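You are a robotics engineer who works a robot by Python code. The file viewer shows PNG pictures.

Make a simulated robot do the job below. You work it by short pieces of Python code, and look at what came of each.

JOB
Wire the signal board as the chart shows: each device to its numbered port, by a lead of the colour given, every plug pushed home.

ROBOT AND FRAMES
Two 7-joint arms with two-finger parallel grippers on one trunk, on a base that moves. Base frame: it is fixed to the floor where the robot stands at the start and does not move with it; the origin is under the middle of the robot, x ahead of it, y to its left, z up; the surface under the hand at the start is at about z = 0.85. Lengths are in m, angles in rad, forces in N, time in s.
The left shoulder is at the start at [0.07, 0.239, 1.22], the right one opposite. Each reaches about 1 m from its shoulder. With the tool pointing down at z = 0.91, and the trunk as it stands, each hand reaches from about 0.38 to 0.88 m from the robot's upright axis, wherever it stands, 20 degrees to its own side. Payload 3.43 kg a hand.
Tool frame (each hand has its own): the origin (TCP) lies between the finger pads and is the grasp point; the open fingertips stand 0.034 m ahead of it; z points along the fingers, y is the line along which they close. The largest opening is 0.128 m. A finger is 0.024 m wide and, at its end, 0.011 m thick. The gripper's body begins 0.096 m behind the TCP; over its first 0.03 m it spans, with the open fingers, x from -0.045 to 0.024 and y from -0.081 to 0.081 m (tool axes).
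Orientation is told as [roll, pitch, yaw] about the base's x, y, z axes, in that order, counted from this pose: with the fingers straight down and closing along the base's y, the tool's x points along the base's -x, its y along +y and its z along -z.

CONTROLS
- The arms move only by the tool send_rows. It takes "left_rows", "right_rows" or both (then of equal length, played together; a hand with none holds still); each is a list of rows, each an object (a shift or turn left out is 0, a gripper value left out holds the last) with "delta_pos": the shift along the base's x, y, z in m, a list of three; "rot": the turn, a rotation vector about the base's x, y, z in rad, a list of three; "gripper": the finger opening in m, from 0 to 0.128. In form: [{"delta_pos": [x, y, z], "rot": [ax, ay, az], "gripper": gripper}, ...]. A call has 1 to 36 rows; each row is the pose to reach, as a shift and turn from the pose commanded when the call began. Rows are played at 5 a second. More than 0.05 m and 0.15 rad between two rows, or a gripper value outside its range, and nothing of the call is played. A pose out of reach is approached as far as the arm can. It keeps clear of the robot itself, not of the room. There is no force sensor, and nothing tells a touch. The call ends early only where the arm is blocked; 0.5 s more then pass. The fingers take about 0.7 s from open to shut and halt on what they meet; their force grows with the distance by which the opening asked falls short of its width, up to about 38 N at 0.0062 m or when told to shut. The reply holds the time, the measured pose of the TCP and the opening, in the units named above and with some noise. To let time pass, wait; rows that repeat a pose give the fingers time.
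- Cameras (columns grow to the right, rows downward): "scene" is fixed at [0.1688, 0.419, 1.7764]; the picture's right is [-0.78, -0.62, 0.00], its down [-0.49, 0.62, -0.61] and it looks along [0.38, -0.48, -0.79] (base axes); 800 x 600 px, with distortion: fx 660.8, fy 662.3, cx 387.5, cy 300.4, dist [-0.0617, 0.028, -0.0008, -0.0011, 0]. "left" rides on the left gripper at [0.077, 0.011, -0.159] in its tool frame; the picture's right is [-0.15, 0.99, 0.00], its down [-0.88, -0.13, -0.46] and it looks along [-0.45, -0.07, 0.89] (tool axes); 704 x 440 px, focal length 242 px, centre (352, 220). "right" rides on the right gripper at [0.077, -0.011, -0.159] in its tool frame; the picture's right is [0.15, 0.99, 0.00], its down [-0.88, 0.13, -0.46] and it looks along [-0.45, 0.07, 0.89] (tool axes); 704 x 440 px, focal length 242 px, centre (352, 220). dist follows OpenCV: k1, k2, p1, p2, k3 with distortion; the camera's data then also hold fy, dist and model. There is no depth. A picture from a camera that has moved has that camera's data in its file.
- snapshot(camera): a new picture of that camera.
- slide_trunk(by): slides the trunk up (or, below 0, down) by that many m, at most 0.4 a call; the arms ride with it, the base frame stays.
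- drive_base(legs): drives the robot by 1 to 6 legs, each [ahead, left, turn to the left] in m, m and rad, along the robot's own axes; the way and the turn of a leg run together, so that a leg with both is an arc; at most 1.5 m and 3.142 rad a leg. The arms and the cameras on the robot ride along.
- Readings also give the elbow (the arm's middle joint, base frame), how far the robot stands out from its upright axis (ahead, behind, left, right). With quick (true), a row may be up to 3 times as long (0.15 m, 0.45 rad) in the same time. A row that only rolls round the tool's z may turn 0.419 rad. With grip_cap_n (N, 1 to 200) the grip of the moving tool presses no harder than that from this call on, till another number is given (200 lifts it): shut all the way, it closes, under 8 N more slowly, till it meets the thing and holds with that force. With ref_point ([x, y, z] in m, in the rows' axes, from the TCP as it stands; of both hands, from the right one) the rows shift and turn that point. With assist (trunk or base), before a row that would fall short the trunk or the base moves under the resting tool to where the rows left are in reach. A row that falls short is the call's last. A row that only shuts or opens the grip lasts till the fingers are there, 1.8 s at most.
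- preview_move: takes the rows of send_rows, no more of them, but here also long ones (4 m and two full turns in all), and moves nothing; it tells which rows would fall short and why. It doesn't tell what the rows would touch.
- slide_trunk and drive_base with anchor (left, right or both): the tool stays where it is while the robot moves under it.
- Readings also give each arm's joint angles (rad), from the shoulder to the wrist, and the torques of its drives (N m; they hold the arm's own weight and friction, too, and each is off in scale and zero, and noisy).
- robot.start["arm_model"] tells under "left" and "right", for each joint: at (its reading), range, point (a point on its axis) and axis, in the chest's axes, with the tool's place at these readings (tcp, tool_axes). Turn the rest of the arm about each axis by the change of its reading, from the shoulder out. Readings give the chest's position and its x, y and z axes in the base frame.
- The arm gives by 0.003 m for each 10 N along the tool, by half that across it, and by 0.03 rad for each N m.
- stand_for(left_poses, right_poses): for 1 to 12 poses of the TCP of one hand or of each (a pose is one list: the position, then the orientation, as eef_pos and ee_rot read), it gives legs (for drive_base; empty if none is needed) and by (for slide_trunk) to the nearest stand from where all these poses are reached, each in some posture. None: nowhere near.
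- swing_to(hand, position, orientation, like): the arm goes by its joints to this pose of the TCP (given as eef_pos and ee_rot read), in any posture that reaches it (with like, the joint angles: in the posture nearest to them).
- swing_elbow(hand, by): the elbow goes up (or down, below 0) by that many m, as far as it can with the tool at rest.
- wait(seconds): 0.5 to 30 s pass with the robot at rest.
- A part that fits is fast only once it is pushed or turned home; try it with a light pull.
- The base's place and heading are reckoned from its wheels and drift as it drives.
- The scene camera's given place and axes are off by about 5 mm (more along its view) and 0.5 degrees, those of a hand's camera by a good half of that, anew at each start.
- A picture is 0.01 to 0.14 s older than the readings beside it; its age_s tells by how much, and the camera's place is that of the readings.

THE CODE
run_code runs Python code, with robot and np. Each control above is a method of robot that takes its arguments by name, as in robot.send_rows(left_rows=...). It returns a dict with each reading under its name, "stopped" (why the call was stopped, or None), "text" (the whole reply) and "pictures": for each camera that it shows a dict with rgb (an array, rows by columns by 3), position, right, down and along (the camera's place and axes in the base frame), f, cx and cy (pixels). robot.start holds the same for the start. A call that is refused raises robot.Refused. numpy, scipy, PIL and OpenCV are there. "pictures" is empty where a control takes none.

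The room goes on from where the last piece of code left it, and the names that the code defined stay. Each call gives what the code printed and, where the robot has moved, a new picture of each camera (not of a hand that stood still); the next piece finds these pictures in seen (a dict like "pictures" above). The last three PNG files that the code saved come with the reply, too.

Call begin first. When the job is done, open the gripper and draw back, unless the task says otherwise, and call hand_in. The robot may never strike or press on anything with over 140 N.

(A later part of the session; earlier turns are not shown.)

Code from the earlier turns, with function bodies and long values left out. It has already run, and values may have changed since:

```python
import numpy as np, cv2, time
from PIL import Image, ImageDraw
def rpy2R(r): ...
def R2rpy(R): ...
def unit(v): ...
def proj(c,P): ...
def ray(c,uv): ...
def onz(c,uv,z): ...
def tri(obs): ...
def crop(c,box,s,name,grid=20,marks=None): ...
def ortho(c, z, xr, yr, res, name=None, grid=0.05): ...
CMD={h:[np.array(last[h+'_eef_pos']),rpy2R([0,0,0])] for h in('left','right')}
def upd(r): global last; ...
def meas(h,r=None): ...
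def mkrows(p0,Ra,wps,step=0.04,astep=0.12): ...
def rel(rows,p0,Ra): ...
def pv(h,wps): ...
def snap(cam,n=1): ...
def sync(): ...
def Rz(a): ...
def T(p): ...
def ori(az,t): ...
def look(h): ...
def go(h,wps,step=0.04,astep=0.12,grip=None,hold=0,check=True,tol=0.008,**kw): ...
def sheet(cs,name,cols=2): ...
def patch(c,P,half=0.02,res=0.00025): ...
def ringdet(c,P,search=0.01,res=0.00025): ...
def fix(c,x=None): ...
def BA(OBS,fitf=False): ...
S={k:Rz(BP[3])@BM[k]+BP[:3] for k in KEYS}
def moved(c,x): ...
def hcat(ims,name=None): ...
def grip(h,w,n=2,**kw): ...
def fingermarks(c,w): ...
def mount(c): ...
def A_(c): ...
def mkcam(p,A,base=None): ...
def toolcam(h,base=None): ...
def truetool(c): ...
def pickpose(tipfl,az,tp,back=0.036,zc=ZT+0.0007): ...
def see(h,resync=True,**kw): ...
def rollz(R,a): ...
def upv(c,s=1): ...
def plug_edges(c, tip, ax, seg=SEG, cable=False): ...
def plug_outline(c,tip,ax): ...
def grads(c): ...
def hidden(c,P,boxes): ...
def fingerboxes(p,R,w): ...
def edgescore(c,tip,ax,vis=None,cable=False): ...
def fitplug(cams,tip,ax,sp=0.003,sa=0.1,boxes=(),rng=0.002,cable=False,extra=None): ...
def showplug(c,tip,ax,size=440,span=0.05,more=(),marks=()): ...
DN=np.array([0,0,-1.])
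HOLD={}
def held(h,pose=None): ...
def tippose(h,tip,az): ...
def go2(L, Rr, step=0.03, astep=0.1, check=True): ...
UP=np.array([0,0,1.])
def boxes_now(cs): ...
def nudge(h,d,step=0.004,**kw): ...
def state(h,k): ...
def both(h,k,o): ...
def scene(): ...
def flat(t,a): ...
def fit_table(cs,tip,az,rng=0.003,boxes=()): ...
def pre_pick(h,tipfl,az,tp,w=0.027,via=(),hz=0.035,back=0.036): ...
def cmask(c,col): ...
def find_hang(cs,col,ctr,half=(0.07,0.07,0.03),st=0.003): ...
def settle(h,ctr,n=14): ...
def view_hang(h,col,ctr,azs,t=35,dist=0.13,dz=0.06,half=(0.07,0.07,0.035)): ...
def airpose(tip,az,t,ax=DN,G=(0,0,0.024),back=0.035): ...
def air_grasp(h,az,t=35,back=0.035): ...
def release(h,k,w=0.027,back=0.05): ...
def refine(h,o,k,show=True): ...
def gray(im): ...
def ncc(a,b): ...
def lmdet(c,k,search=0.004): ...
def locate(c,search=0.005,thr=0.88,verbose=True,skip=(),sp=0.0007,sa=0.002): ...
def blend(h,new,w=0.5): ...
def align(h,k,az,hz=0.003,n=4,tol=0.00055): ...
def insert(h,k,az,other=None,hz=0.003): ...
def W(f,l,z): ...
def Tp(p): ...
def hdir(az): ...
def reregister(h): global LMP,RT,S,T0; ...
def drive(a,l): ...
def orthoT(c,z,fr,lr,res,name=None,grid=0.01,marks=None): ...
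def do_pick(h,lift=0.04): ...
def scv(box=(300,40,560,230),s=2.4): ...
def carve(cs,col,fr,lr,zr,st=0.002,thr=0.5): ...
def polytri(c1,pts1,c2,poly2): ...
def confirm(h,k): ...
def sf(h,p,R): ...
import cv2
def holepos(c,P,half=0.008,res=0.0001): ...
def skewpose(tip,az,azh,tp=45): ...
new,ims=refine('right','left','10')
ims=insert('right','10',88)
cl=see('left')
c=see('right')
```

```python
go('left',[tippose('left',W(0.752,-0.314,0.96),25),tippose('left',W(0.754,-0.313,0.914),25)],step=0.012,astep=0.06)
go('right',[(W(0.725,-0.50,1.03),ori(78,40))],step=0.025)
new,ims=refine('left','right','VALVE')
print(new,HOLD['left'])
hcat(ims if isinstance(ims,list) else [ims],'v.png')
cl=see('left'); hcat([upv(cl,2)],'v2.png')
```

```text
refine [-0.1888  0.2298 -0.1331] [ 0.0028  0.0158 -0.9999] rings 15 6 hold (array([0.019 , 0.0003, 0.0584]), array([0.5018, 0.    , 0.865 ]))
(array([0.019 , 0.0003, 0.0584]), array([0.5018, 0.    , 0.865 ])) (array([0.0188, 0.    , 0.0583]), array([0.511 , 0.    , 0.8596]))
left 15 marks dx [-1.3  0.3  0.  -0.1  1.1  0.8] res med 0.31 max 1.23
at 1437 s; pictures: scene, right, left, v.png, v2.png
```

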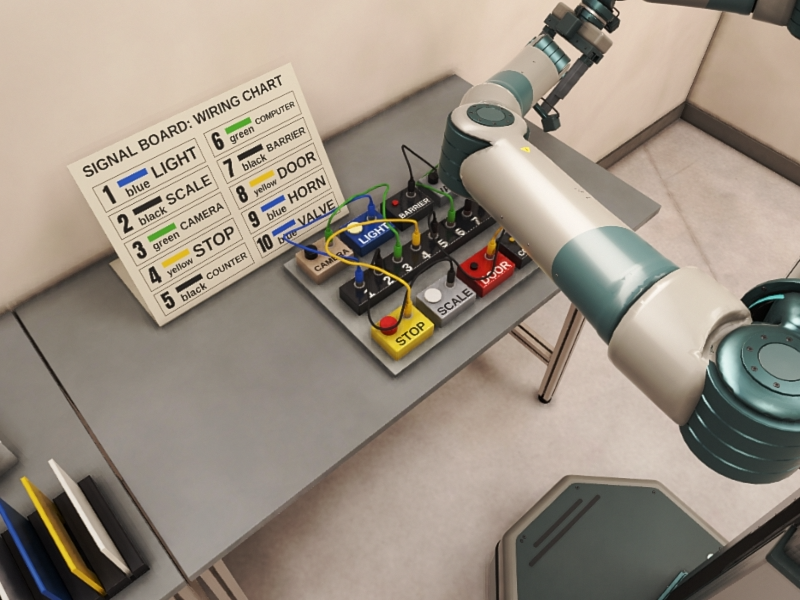

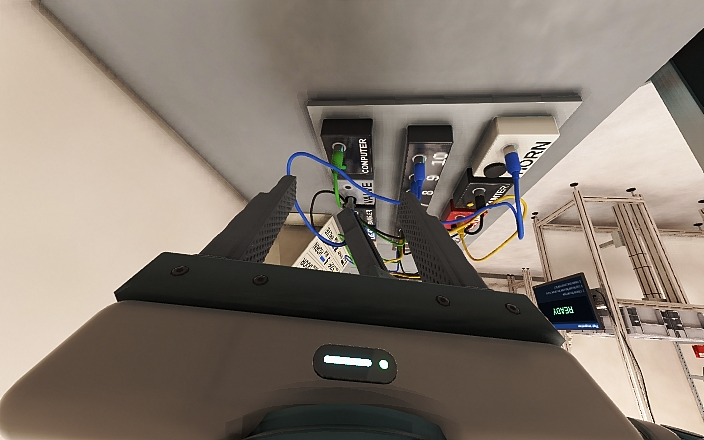

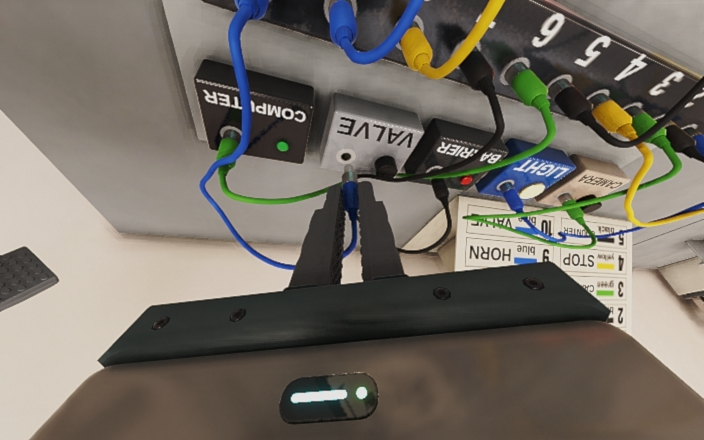

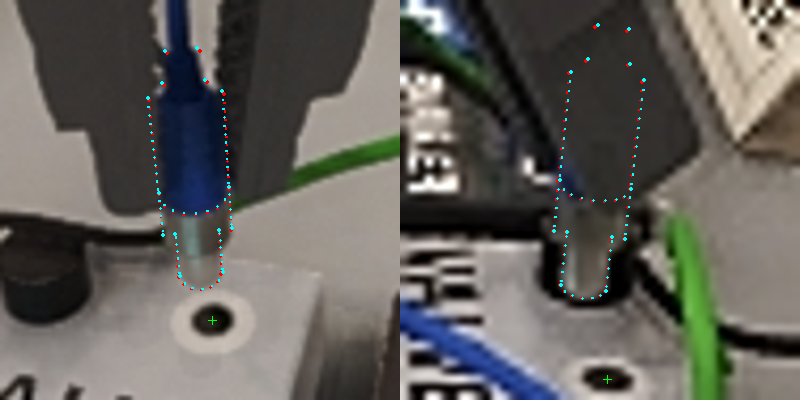

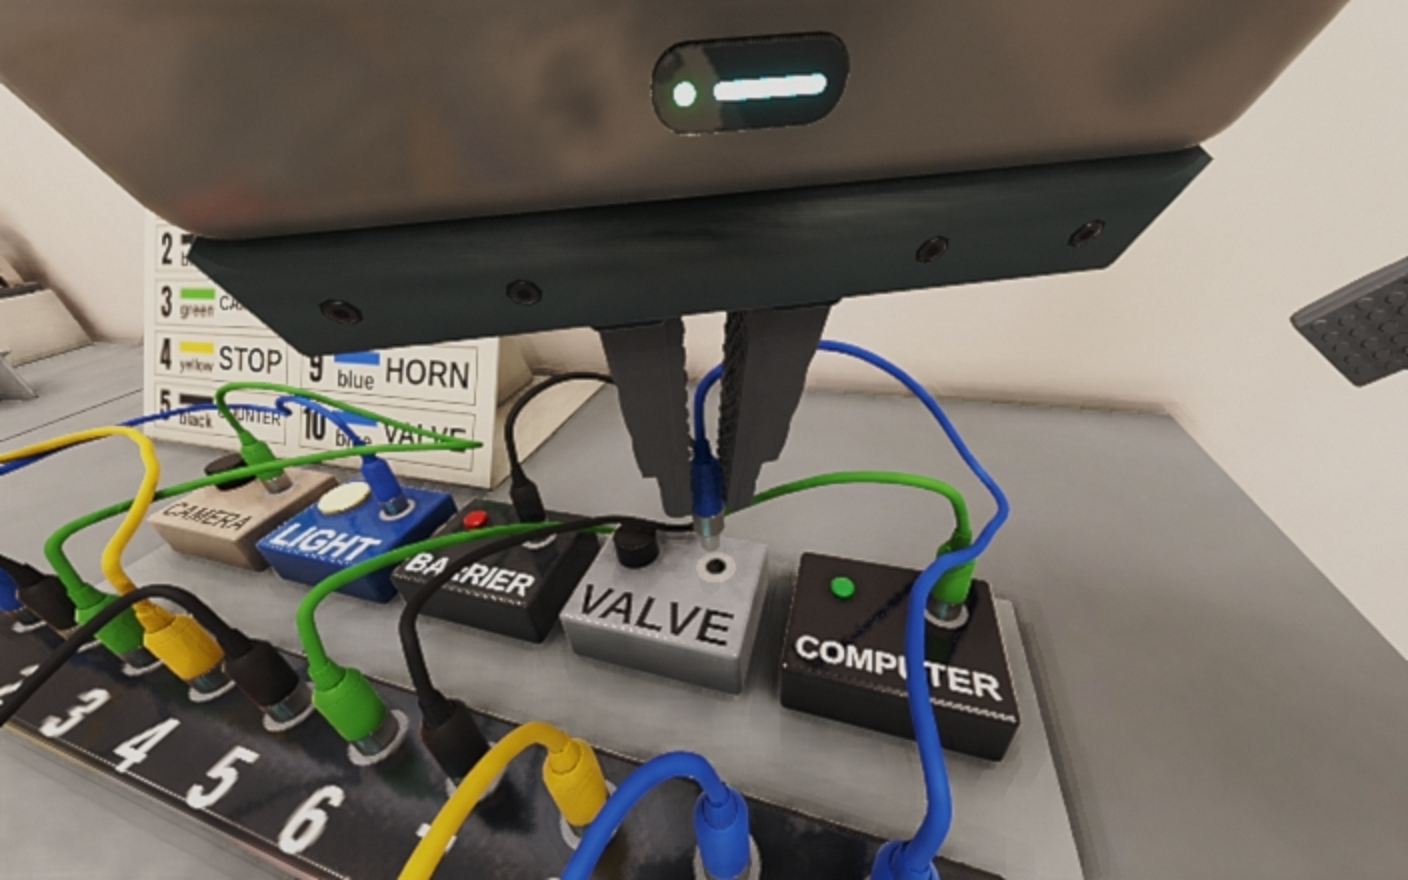

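```python
blend('left',(new[0]*np.array([1,0,1]),new[1]),0.5)
go('left',[tippose('left',W(0.756,-0.313,0.901),25)],step=0.006)
ims=insert('left','VALVE',25)
hcat(ims,'ins.png')
c=see('right'); hcat([showplug(c,S['VALVE']+DN*0.012,DN,500,0.10)],'v.png')
```

```text
align 13 [-0.32  0.18  0.55]
13 rings; tip [-0.03  0.06 -3.64] cmd [-0.32  0.18 -5.5 ] read [-0.5  0.2 -5.2] w 0.0124
11 rings; tip [  0.11   0.1  -11.32] cmd [ -0.32   0.18 -16.  ] read [  0.    0.2 -11.8] w 0.0124
11 rings; tip [  0.11   0.1  -11.84] cmd [ -0.32   0.18 -17.8 ] read [ -0.6   0.4 -12.4] w 0.0124
12 rings; tip [  0.13   0.11 -11.86] cmd [ -0.32   0.18 -19.6 ] read [ -0.5   0.3 -12.4] w 0.0124
torque [20.43, -0.46, 5.65, 0.03, 0.68, -0.69, -0.02]
right 5 marks dx [ 1.7  0.7 -1.  -0.1  1.7 -0.2] res med 0.57 max 0.75
at 1446 s; pictures: scene, left, ins.png, v.png
```

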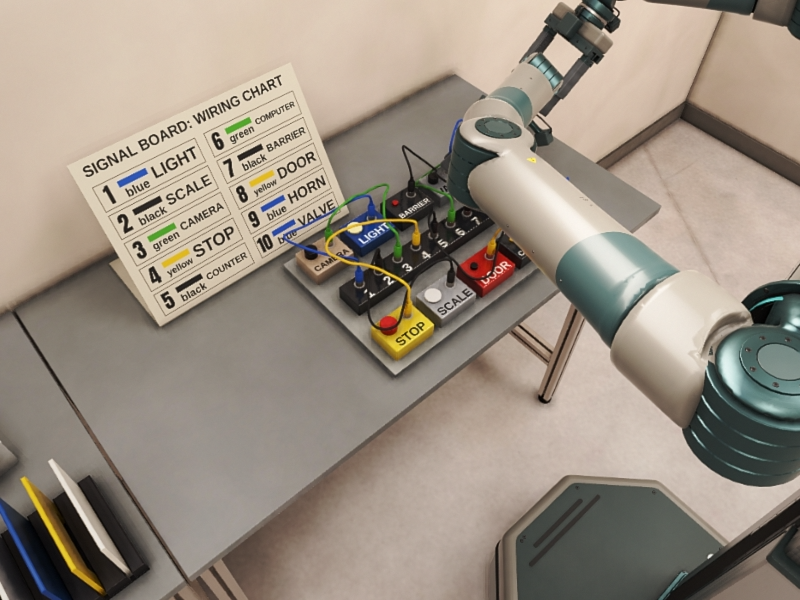

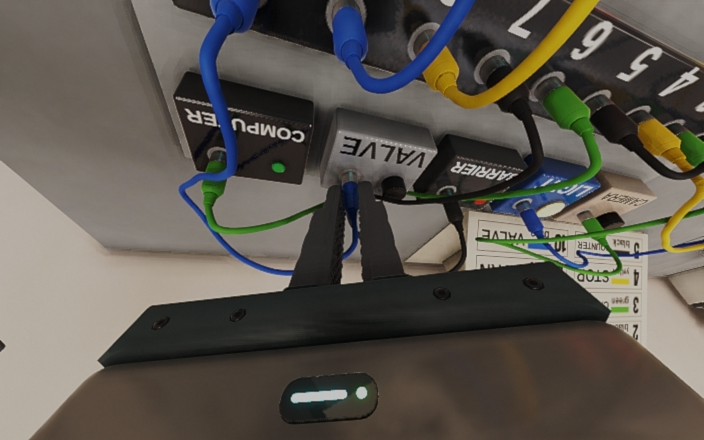

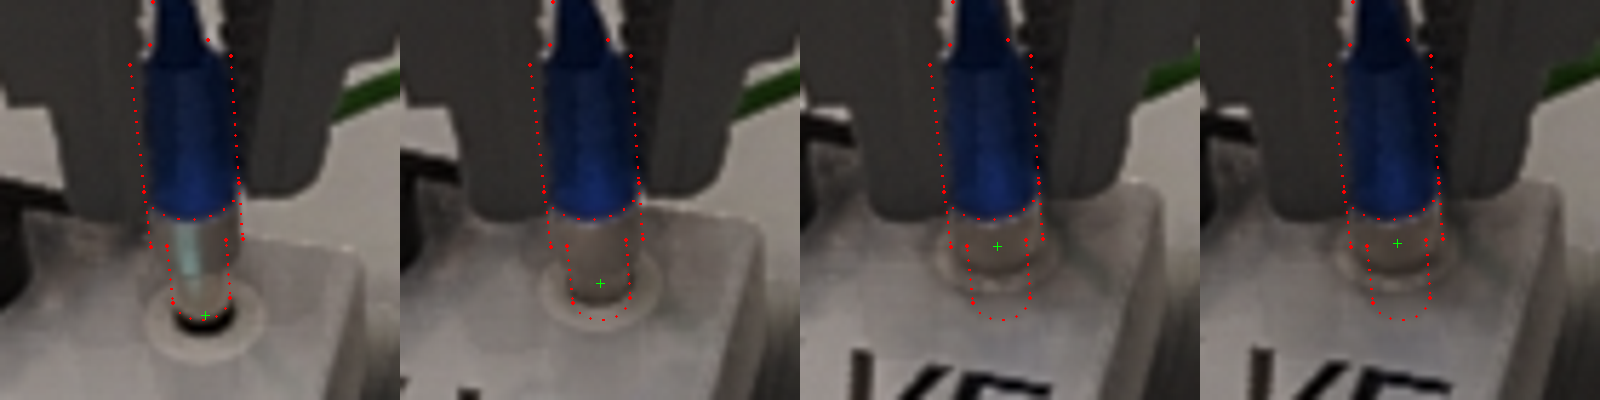

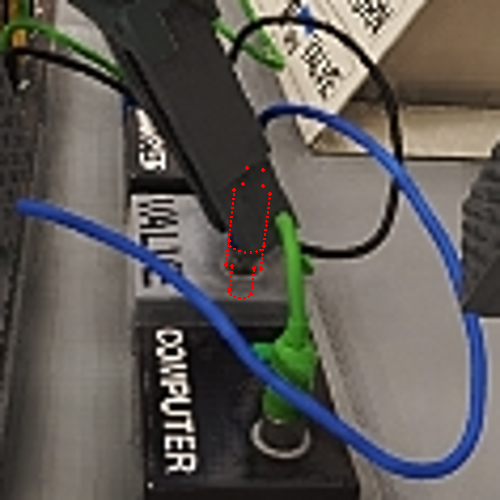

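```python
release('left','VALVE',w=0.022)
p,R=CMD['left']
go('left',[(p-R[:,2]*0.05,R)],step=0.012)
cl=see('left'); c=see('right')
hcat([showplug(cl,S['VALVE']+DN*0.012,DN),showplug(c,S['VALVE']+DN*0.012,DN),showplug(c,S['10']+DN*0.012,DN)],'v.png')
hcat([upv(cl,2)],'v2.png')
```

```text
VALVE seated depth [ -0.02   0.16 -11.5 ]
left 15 marks dx [-0.9 -0.1 -1.3 -0.2  0.2  0.3] res med 0.24 max 1.29
right 4 marks dx [ 1.2  1.2 -0.  -0.5  1.1 -0.3] res med 0.70 max 0.94
at 1453 s; pictures: scene, left, v.png, v2.png
```

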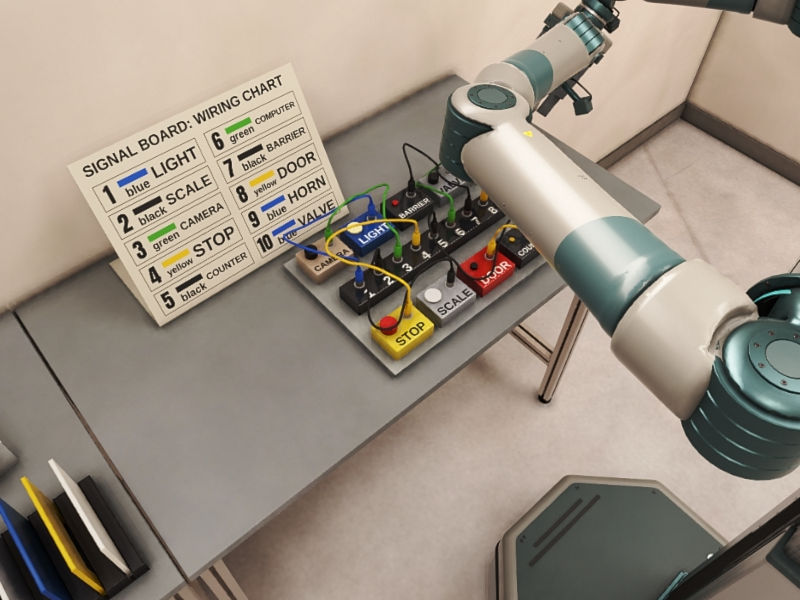

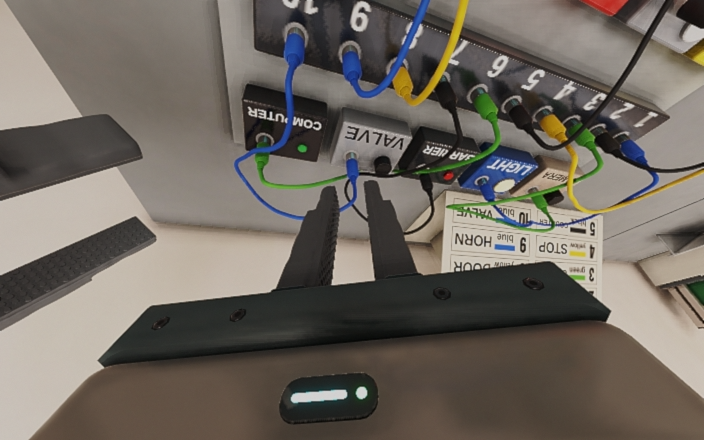

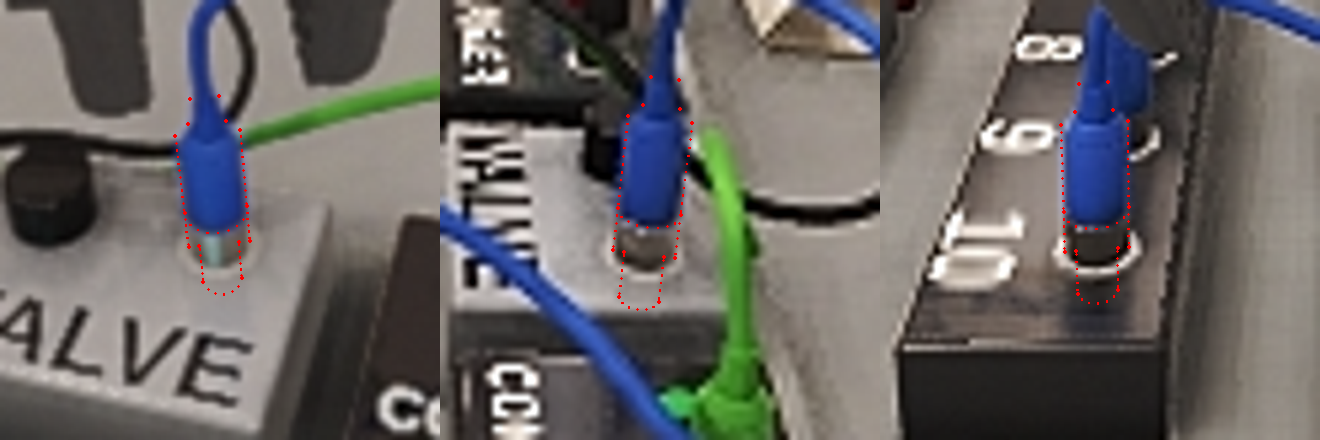

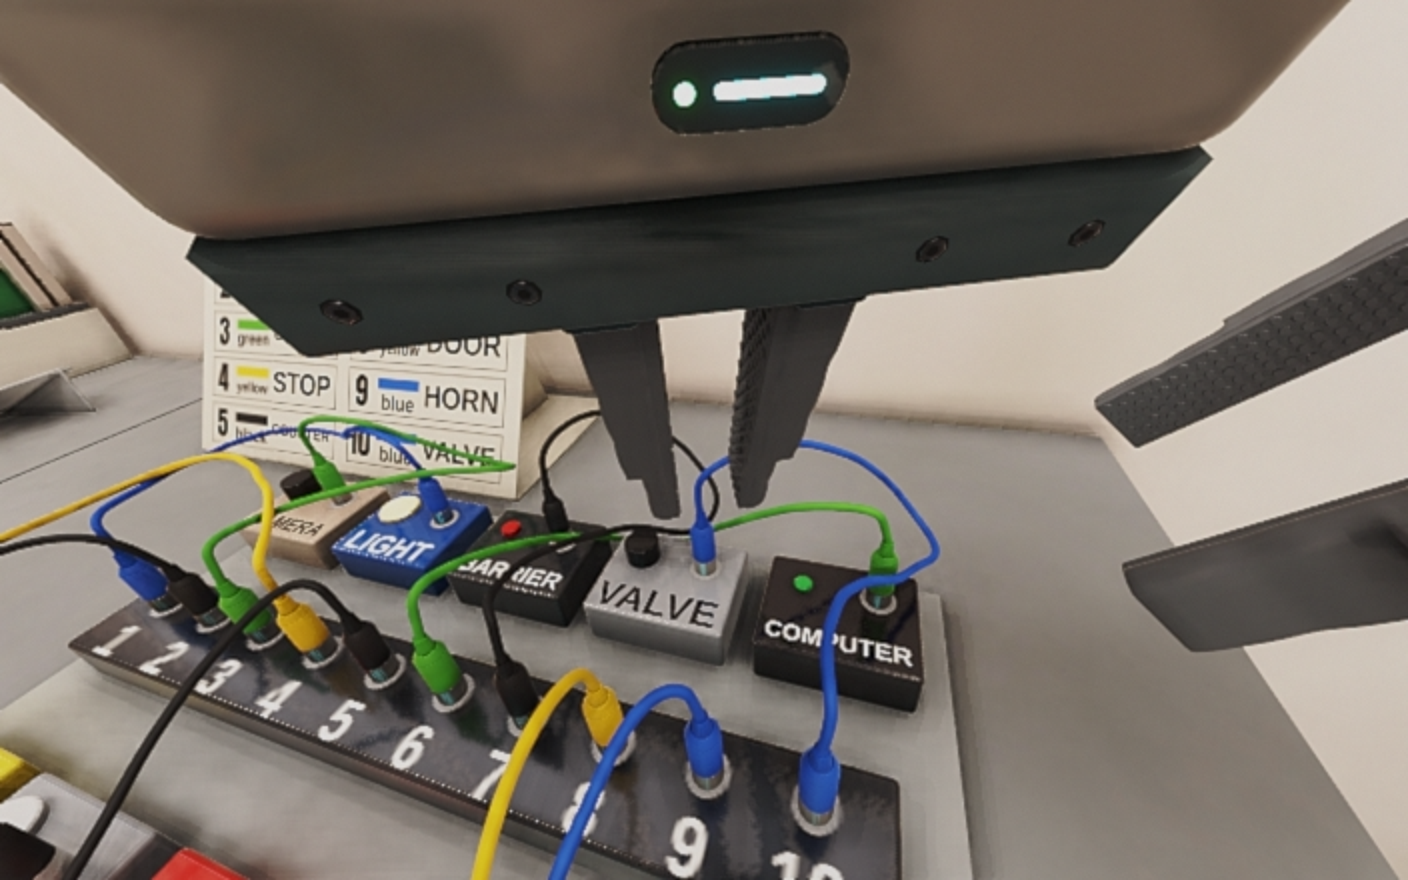

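```python
go('right',[(W(0.68,-0.60,1.10),ori(70,35)),(W(0.55,-0.66,1.18),ori(30,25))])
p,R=CMD['left']
go('left',[(p-R[:,2]*0.05+UP*0.02,R),(W(0.70,-0.34,1.09),ori(0,42))])
grip('left',0.128)
VW=[]
for f,l in [(0.70,-0.34),(0.70,-0.19),(0.70,-0.04),(0.59,-0.02),(0.59,-0.18),(0.59,-0.35)]:
    go('left',[(W(f,l,1.10),ori(-5,42))],step=0.03)
    VW.append(see('left'))
hcat([upv(VW[1],2)],'v.png'); hcat([upv(VW[4],2)],'v2.png')
```

```text
left 6 marks dx [ 1.   0.2  0.6 -0.2  0.5  0.2] res med 0.27 max 0.38
left 10 marks dx [-1.5 -0.4 -0.3 -0.3  0.4  1.2] res med 0.32 max 0.61
left 9 marks dx [-0.9 -0.5  0.1  0.2  0.   0.4] res med 0.23 max 0.42
left 11 marks dx [-1.4 -0.4  0.9  0.6  0.1  0.6] res med 0.33 max 0.59
left 10 marks dx [ 0.   0.2 -0.6  0.2  0.3 -0.3] res med 0.33 max 0.95
left 11 marks dx [-1.4  0.2 -1.2 -0.5 -0.3 -0.1] res med 0.31 max 0.67
at 1470 s; pictures: scene, right, left, v.png, v2.png
```

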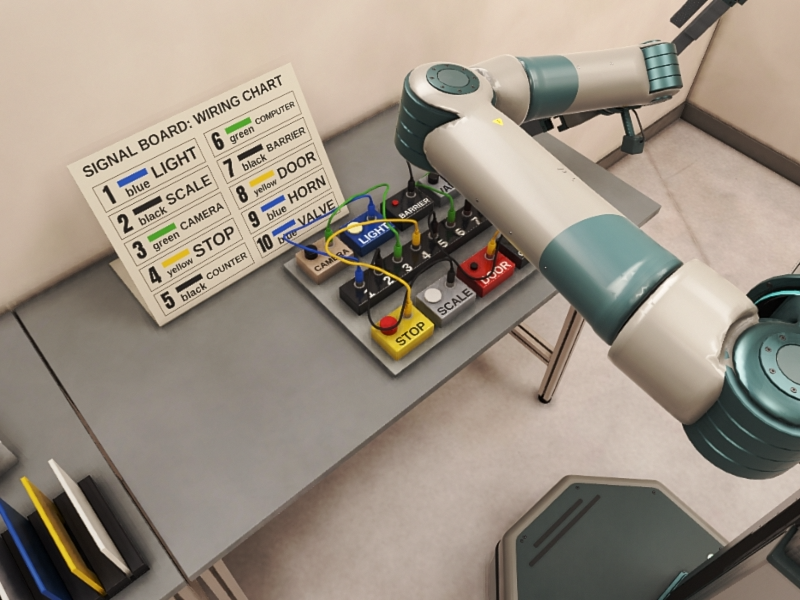

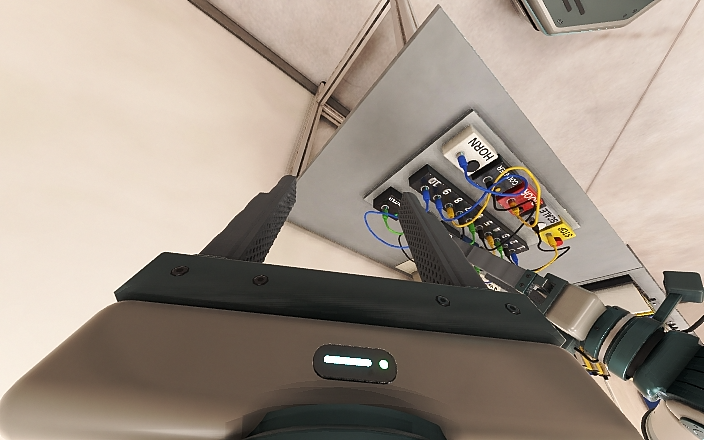

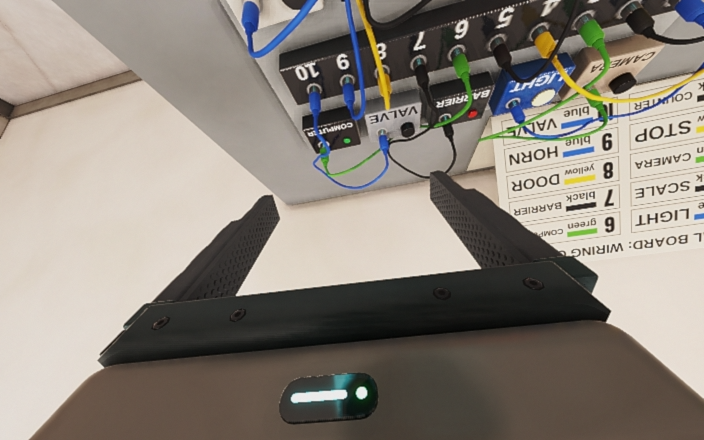

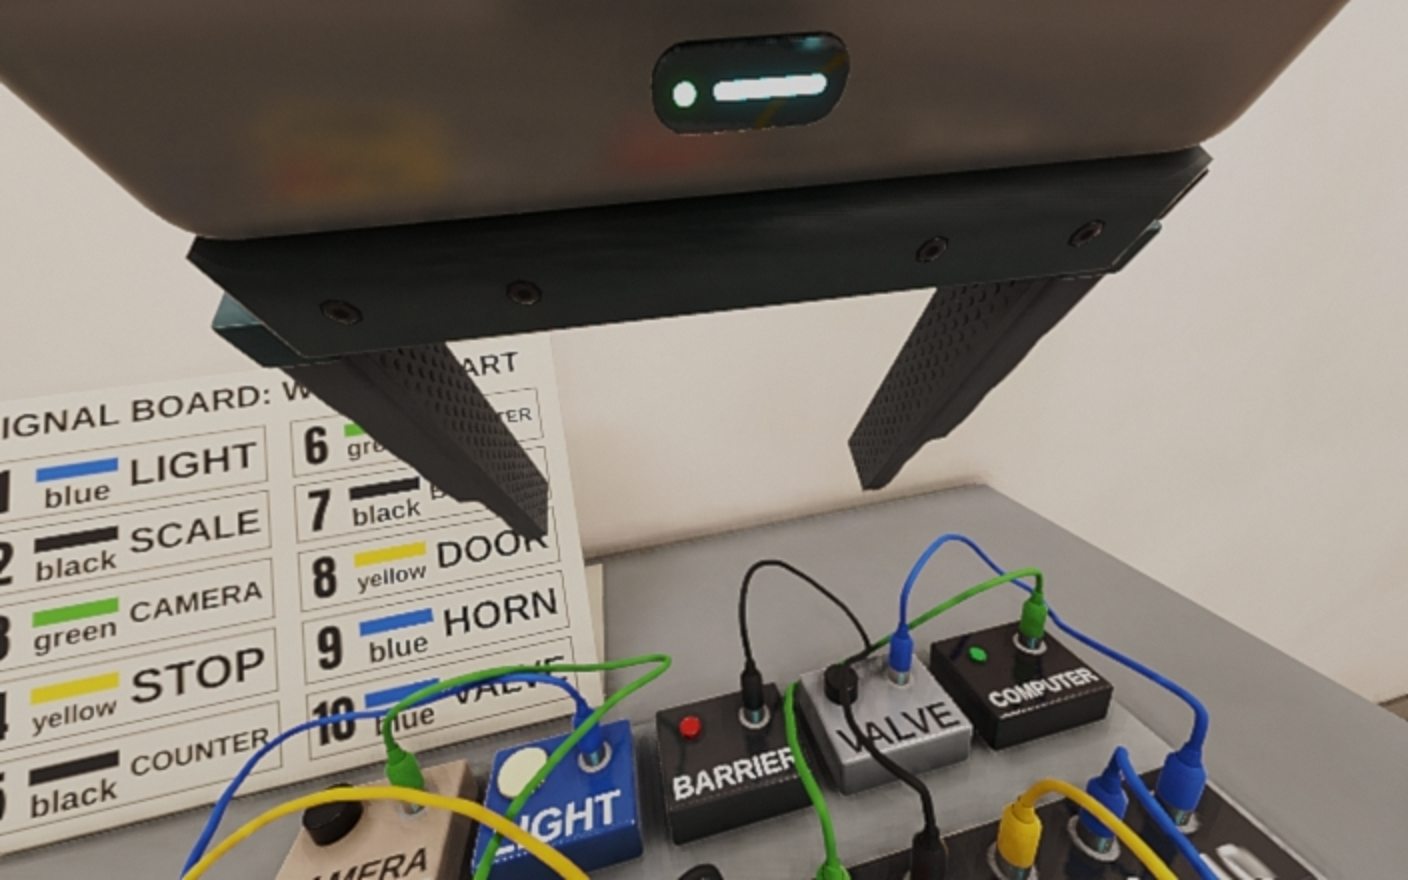

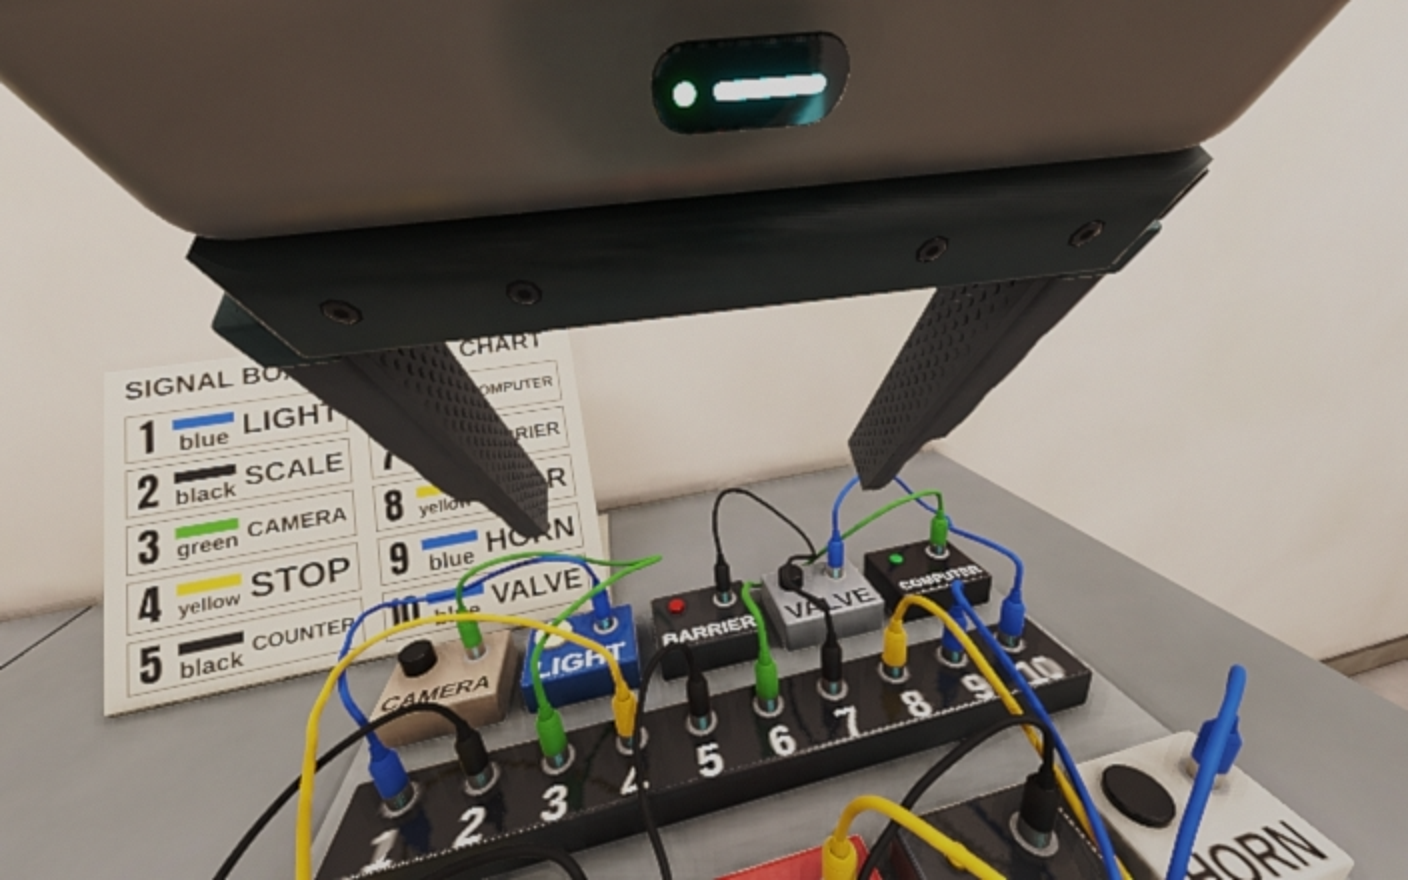

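```python
for f,l in [(0.48,-0.35),(0.48,-0.20),(0.50,-0.08)]:
    go('left',[(W(f,l,1.09),ori(-10,38))],step=0.03)
    VW.append(see('left'))
from PIL import Image, ImageDraw
keys=[str(i) for i in range(1,11)]+['CAMERA','LIGHT','BARRIER','VALVE','COMPUTER','STOP','SCALE','DOOR','COUNTER','HORN']
def vis(c,k):
    uv=np.array(proj(c,np.array([S[k],S[k]+UP*0.04])))
    return (uv[:,0]>15).all() and (uv[:,0]<689).all() and (uv[:,1]>12).all() and (uv[:,1]<170).all()
tiles=[]
for k in keys:
    cs=[c for c in VW if vis(c,k)]
    cs.sort(key=lambda c: np.linalg.norm(c['position']-S[k])/max(0.2,np.linalg.norm((c['position']-S[k])[:2])/np.linalg.norm(c['position']-S[k])))
    t0=S[k]+DN*0.012
    try:
        t,a,sc=fitplug(cs[:4],t0,DN,sp=0.002,sa=0.02,rng=0.003)
        d=(t-S[k])*1000
    except Exception as e: d=np.array([np.nan]*3); sc=0; print(e)
    print(k,len(cs),np.round(d,1),round(float(sc),1))
    im=showplug(cs[0],t0,DN,320,0.075).convert('RGB'); ImageDraw.Draw(im).text((5,5),k,fill=(255,0,255)); tiles.append(im)
def grid(ts,name):
    w,h=ts[0].size; G=Image.new('RGB',(w*5,h*2))
    for i,t in enumerate(ts): G.paste(t,((i%5)*w,(i//5)*h))
    G.save(name)
grid(tiles[:10],'g1.png'); grid(tiles[10:],'g2.png')
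hcat([upv(VW[7],2)],'v.png')
```

```text
left 7 marks dx [ 1.5 -0.5  0.4  0.2  0.8 -0. ] res med 0.37 max 0.52
left 11 marks dx [-0.9 -0.7 -1.2  0.2 -0.   0.4] res med 0.33 max 0.71
PREVIEW: left hand would fall short: row 1 (row 1: joint 4 at its end (1 is at the shoulder); short by 0.05 m and 0.0 rad; the last pose is in reach with the trunk moved by -0.1 m; with assist the robot looks for a place from which the rows are in reach)
Traceback (most recent call last):
  File "code183", line 2, in <module>
    go('left',[(W(f,l,1.09),ori(-10,38))],step=0.03)
    ~~^^^^^^^^^^^^^^^^^^^^^^^^^^^^^^^^^^^^^^^^^^^^^^
  File "code9", line 7, in go
    print('PREVIEW:',t);raise RuntimeError('preview')
                        ^^^^^^^^^^^^^^^^^^^^^^^^^^^^^
RuntimeError: preview
at 1474 s; pictures: scene, left
```

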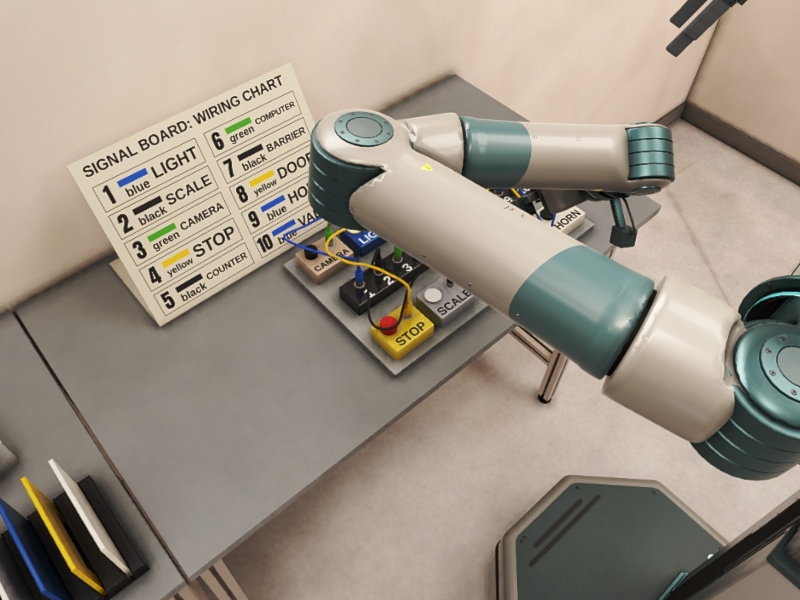

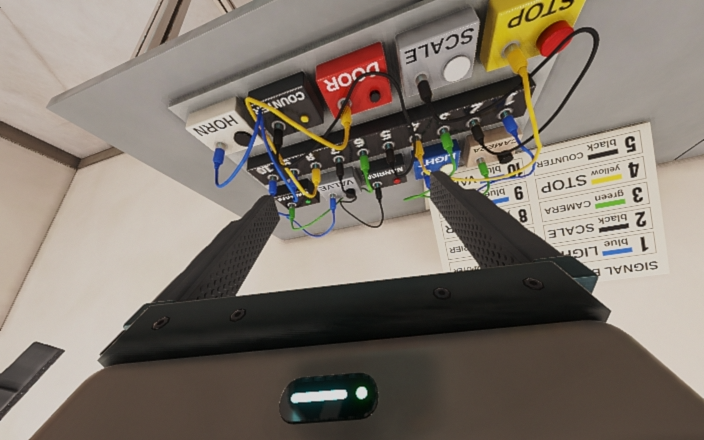

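```python
go('left',[(W(0.55,-0.12,1.10),ori(-10,28))],step=0.03)
VW.append(see('left'))
from PIL import Image, ImageDraw
keys=[str(i) for i in range(1,11)]+['CAMERA','LIGHT','BARRIER','VALVE','COMPUTER','STOP','SCALE','DOOR','COUNTER','HORN']
def vis(c,k):
    uv=np.array(proj(c,np.array([S[k],S[k]+UP*0.04])))
    return (uv[:,0]>15).all() and (uv[:,0]<689).all() and (uv[:,1]>12).all() and (uv[:,1]<170).all()
tiles=[]
for k in keys:
    cs=[c for c in VW if vis(c,k)]
    cs.sort(key=lambda c: np.linalg.norm(c['position']-S[k])/max(0.2,np.linalg.norm((c['position']-S[k])[:2])/np.linalg.norm(c['position']-S[k]))+0.0004*abs(np.array(proj(c,S[k][None]))[0,0]-352))
    t0=S[k]+DN*0.012
    try:
        t,a,sc=fitplug(cs[:4],t0,DN,sp=0.002,sa=0.02,rng=0.003)
        d=(t-S[k])*1000
    except Exception as e: d=np.array([np.nan]*3); sc=0; print(e)
    print(k,len(cs),np.round(d,1),round(float(sc),1))
    im=showplug(cs[0],t0,DN,320,0.075).convert('RGB'); ImageDraw.Draw(im).text((5,5),k,fill=(255,0,255)); tiles.append(im)
def grid(ts,name):
    w,h=ts[0].size; G=Image.new('RGB',(w*5,h*2))
    for i,t in enumerate(ts): G.paste(t,((i%5)*w,(i//5)*h))
    G.save(name)
grid(tiles[:10],'g1.png'); grid(tiles[10:],'g2.png')
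hcat([upv(VW[-1],2)],'v.png')
```

```text
left 11 marks dx [-0.8 -1.3 -0.4  0.3 -0.2  0.3] res med 0.13 max 0.52
Traceback (most recent call last):
  File "code184", line 11, in <module>
    cs.sort(key=lambda c: np.linalg.norm(c['position']-S[k])/max(0.2,np.linalg.norm((c['position']-S[k])[:2])/np.linalg.norm(c['position']-S[k]))+0.0004*abs(np.array(proj(c,S[k][None]))[0,0]-352))
    ~~~~~~~^^^^^^^^^^^^^^^^^^^^^^^^^^^^^^^^^^^^^^^^^^^^^^^^^^^^^^^^^^^^^^^^^^^^^^^^^^^^^^^^^^^^^^^^^^^^^^^^^^^^^^^^^^^^^^^^^^^^^^^^^^^^^^^^^^^^^^^^^^^^^^^^^^^^^^^^^^^^^^^^^^^^^^^^^^^^^^^^^^^^^^^^^
  File "code184", line 11, in <lambda>
    cs.sort(key=lambda c: np.linalg.norm(c['position']-S[k])/max(0.2,np.linalg.norm((c['position']-S[k])[:2])/np.linalg.norm(c['position']-S[k]))+0.0004*abs(np.array(proj(c,S[k][None]))[0,0]-352))
                                                                                                                                                             ~~~~~~~~~~~~~~~~~~~~~~~~~~~~^^^^^
IndexError: too many indices for array: array is 1-dimensional, but 2 were indexed
at 1476 s; pictures: scene, left
```

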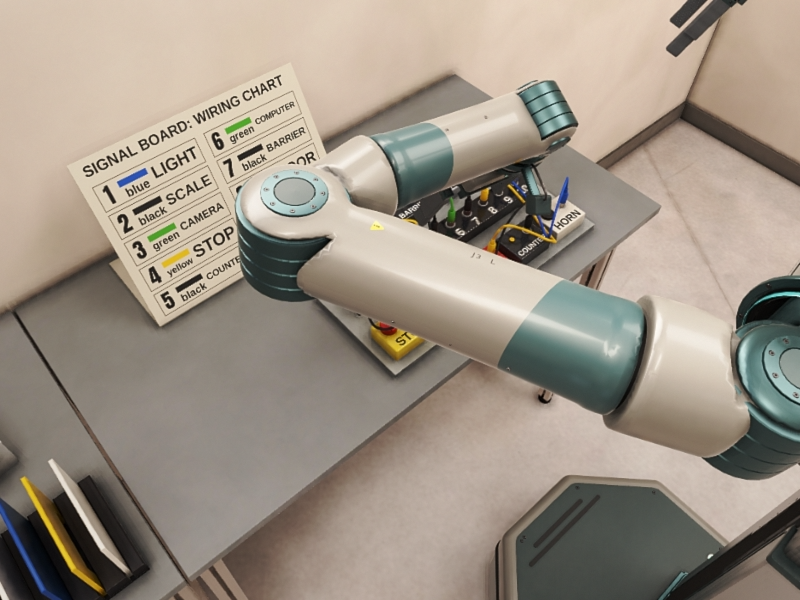

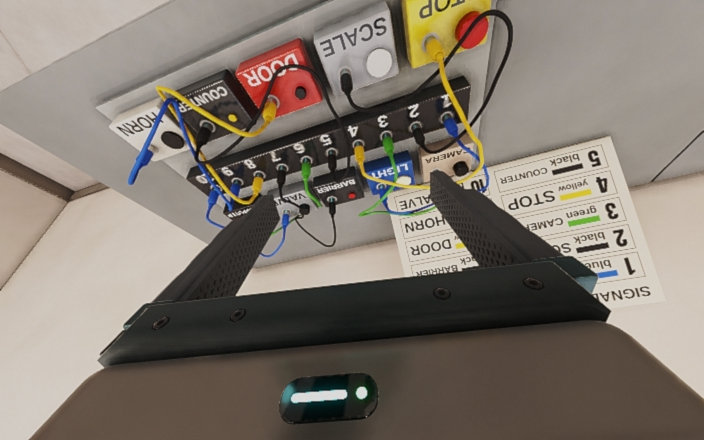

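```python
tiles=[]
for k in keys:
    cs=[c for c in VW if vis(c,k)]
    cs.sort(key=lambda c: np.linalg.norm(c['position']-S[k])/max(0.2,np.linalg.norm((c['position']-S[k])[:2])/np.linalg.norm(c['position']-S[k]))+0.0008*abs(np.ravel(proj(c,S[k]))[0]-352))
    t0=S[k]+DN*0.012
    try:
        t,a,sc=fitplug(cs[:4],t0,DN,sp=0.002,sa=0.02,rng=0.003)
        d=(t-S[k])*1000
    except Exception as e: d=np.array([np.nan]*3); sc=0; print(e)
    print(k,len(cs),np.round(d,1),round(float(sc),1))
    im=showplug(cs[0],t0,DN,320,0.075).convert('RGB'); ImageDraw.Draw(im).text((5,5),k,fill=(255,0,255)); tiles.append(im)
def grid(ts,name):
    w,h=ts[0].size; G=Image.new('RGB',(w*5,h*2))
    for i,t in enumerate(ts): G.paste(t,((i%5)*w,(i//5)*h))
    G.save(name)
grid(tiles[:10],'g1.png'); grid(tiles[10:],'g2.png')
hcat([upv(VW[-1],2)],'v.png')
```

```text
1 5 [  2.    1.4 -11. ] 299.9
2 5 [  3.    0.1 -12.1] 320.1
3 6 [  1.9  -0.4 -11.5] 293.1
4 6 [  0.3   0.4 -10.7] 330.8
5 5 [  0.5  -0.5 -11.3] 308.1
6 5 [  2.    0.6 -10.7] 291.8
7 5 [  1.1  -1.4 -11.7] 324.4
8 5 [ -0.5   0.7 -12. ] 317.6
9 5 [ -0.3  -2.1 -10.8] 288.9
10 4 [  0.6  -0.8 -12.7] 289.6
CAMERA 6 [  0.3   0.9 -11.1] 270.1
LIGHT 6 [ -1.1   0.1 -10.8] 278.8
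BARRIER 5 [  0.4  -0.4 -11.5] 319.3
VALVE 4 [ -1.5  -0.2 -10.3] 296.7
COMPUTER 4 [  0.4  -2.3 -13.9] 284.4
STOP 2 [ -0.6  -0.4 -11. ] 109.6
SCALE 3 [  1.7   0.7 -11. ] 275.2
DOOR 4 [  0.5   0.9 -10.4] 287.3
COUNTER 5 [  2.4   0.2 -12.1] 312.4
HORN 4 [  1.1  -0.7 -11.2] 312.4
at 1476 s; pictures: g1.png, g2.png, v.png
```

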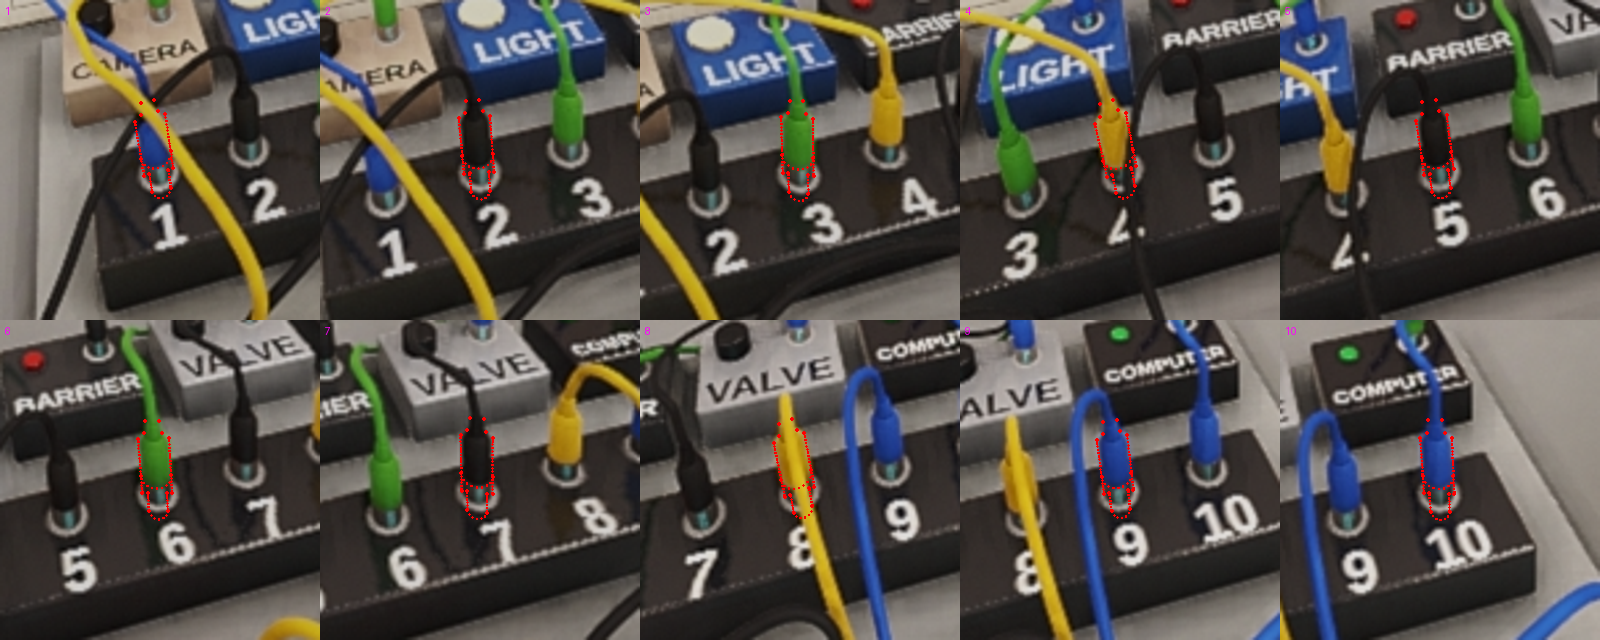

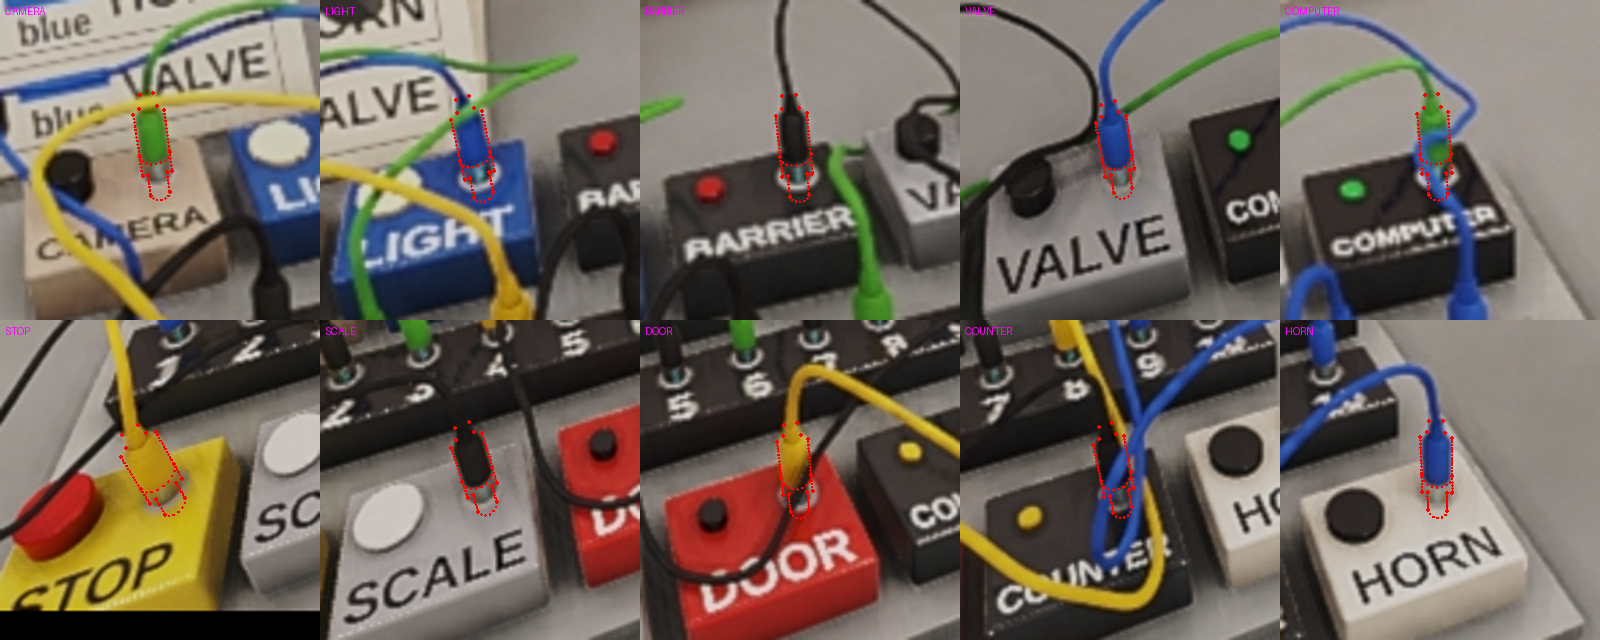

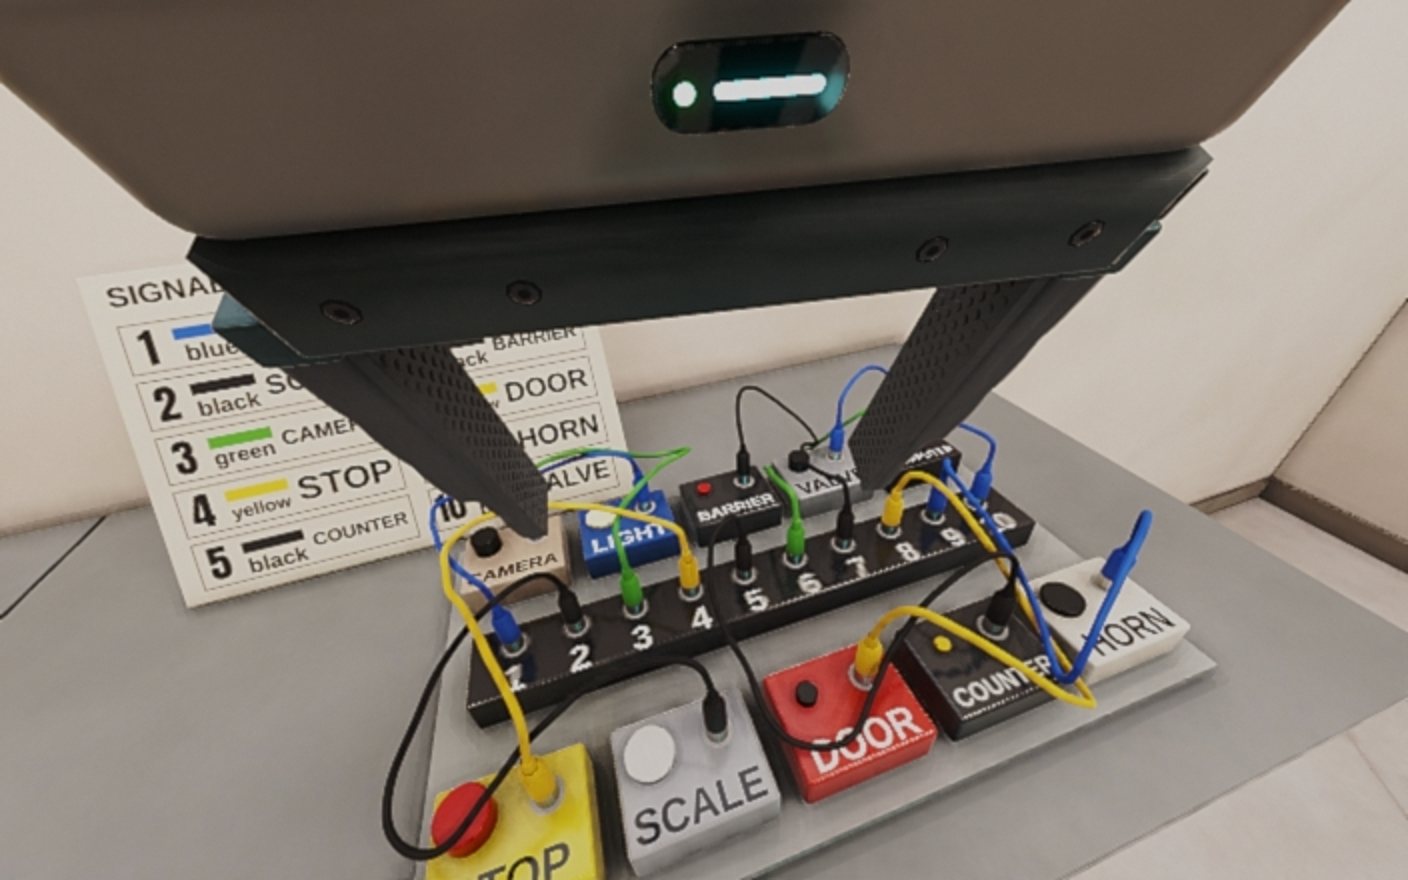

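```python
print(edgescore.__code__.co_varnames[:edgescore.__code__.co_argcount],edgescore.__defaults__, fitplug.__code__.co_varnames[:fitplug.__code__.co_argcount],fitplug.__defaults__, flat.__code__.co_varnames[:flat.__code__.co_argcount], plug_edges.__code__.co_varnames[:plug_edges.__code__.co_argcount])
def seatview(c,k,half=0.022,res=0.00012):
    # upright picture in the vertical plane through the socket, facing the camera
    d=S[k]-c['position']; d[2]=0; d=unit(d); rt=np.array([d[1],-d[0],0])
    xs=np.arange(-0.016,0.016,res); zs=np.arange(0.042,-0.014,-res)
    X,Z=np.meshgrid(xs,zs); pts=S[k]+X[...,None]*rt+Z[...,None]*UP
    uv=np.array(proj(c,pts.reshape(-1,3))).reshape(*X.shape,2).astype(np.float32)
    im=Image.fromarray(cv2.remap(c['rgb'],uv[...,0],uv[...,1],cv2.INTER_CUBIC))
    dr=ImageDraw.Draw(im)
    for z in (0,0.009,0.032):
        y=(0.042-z)/res; dr.line([(0,y),(25,y)],fill=(255,0,255)); dr.line([(im.size[0]-25,y),(im.size[0],y)],fill=(255,0,255))
    dr.text((3,3),k,fill=(255,0,255)); return im
hcat([seatview(VW[-1],k) for k in ('DOOR','SCALE','4','8','COUNTER','6')],'g1.png')
```

```text
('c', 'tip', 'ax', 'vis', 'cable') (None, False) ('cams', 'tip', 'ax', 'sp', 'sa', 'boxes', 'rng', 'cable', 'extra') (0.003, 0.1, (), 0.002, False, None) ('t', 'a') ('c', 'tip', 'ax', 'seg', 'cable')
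at 1476 s; pictures: g1.png
```

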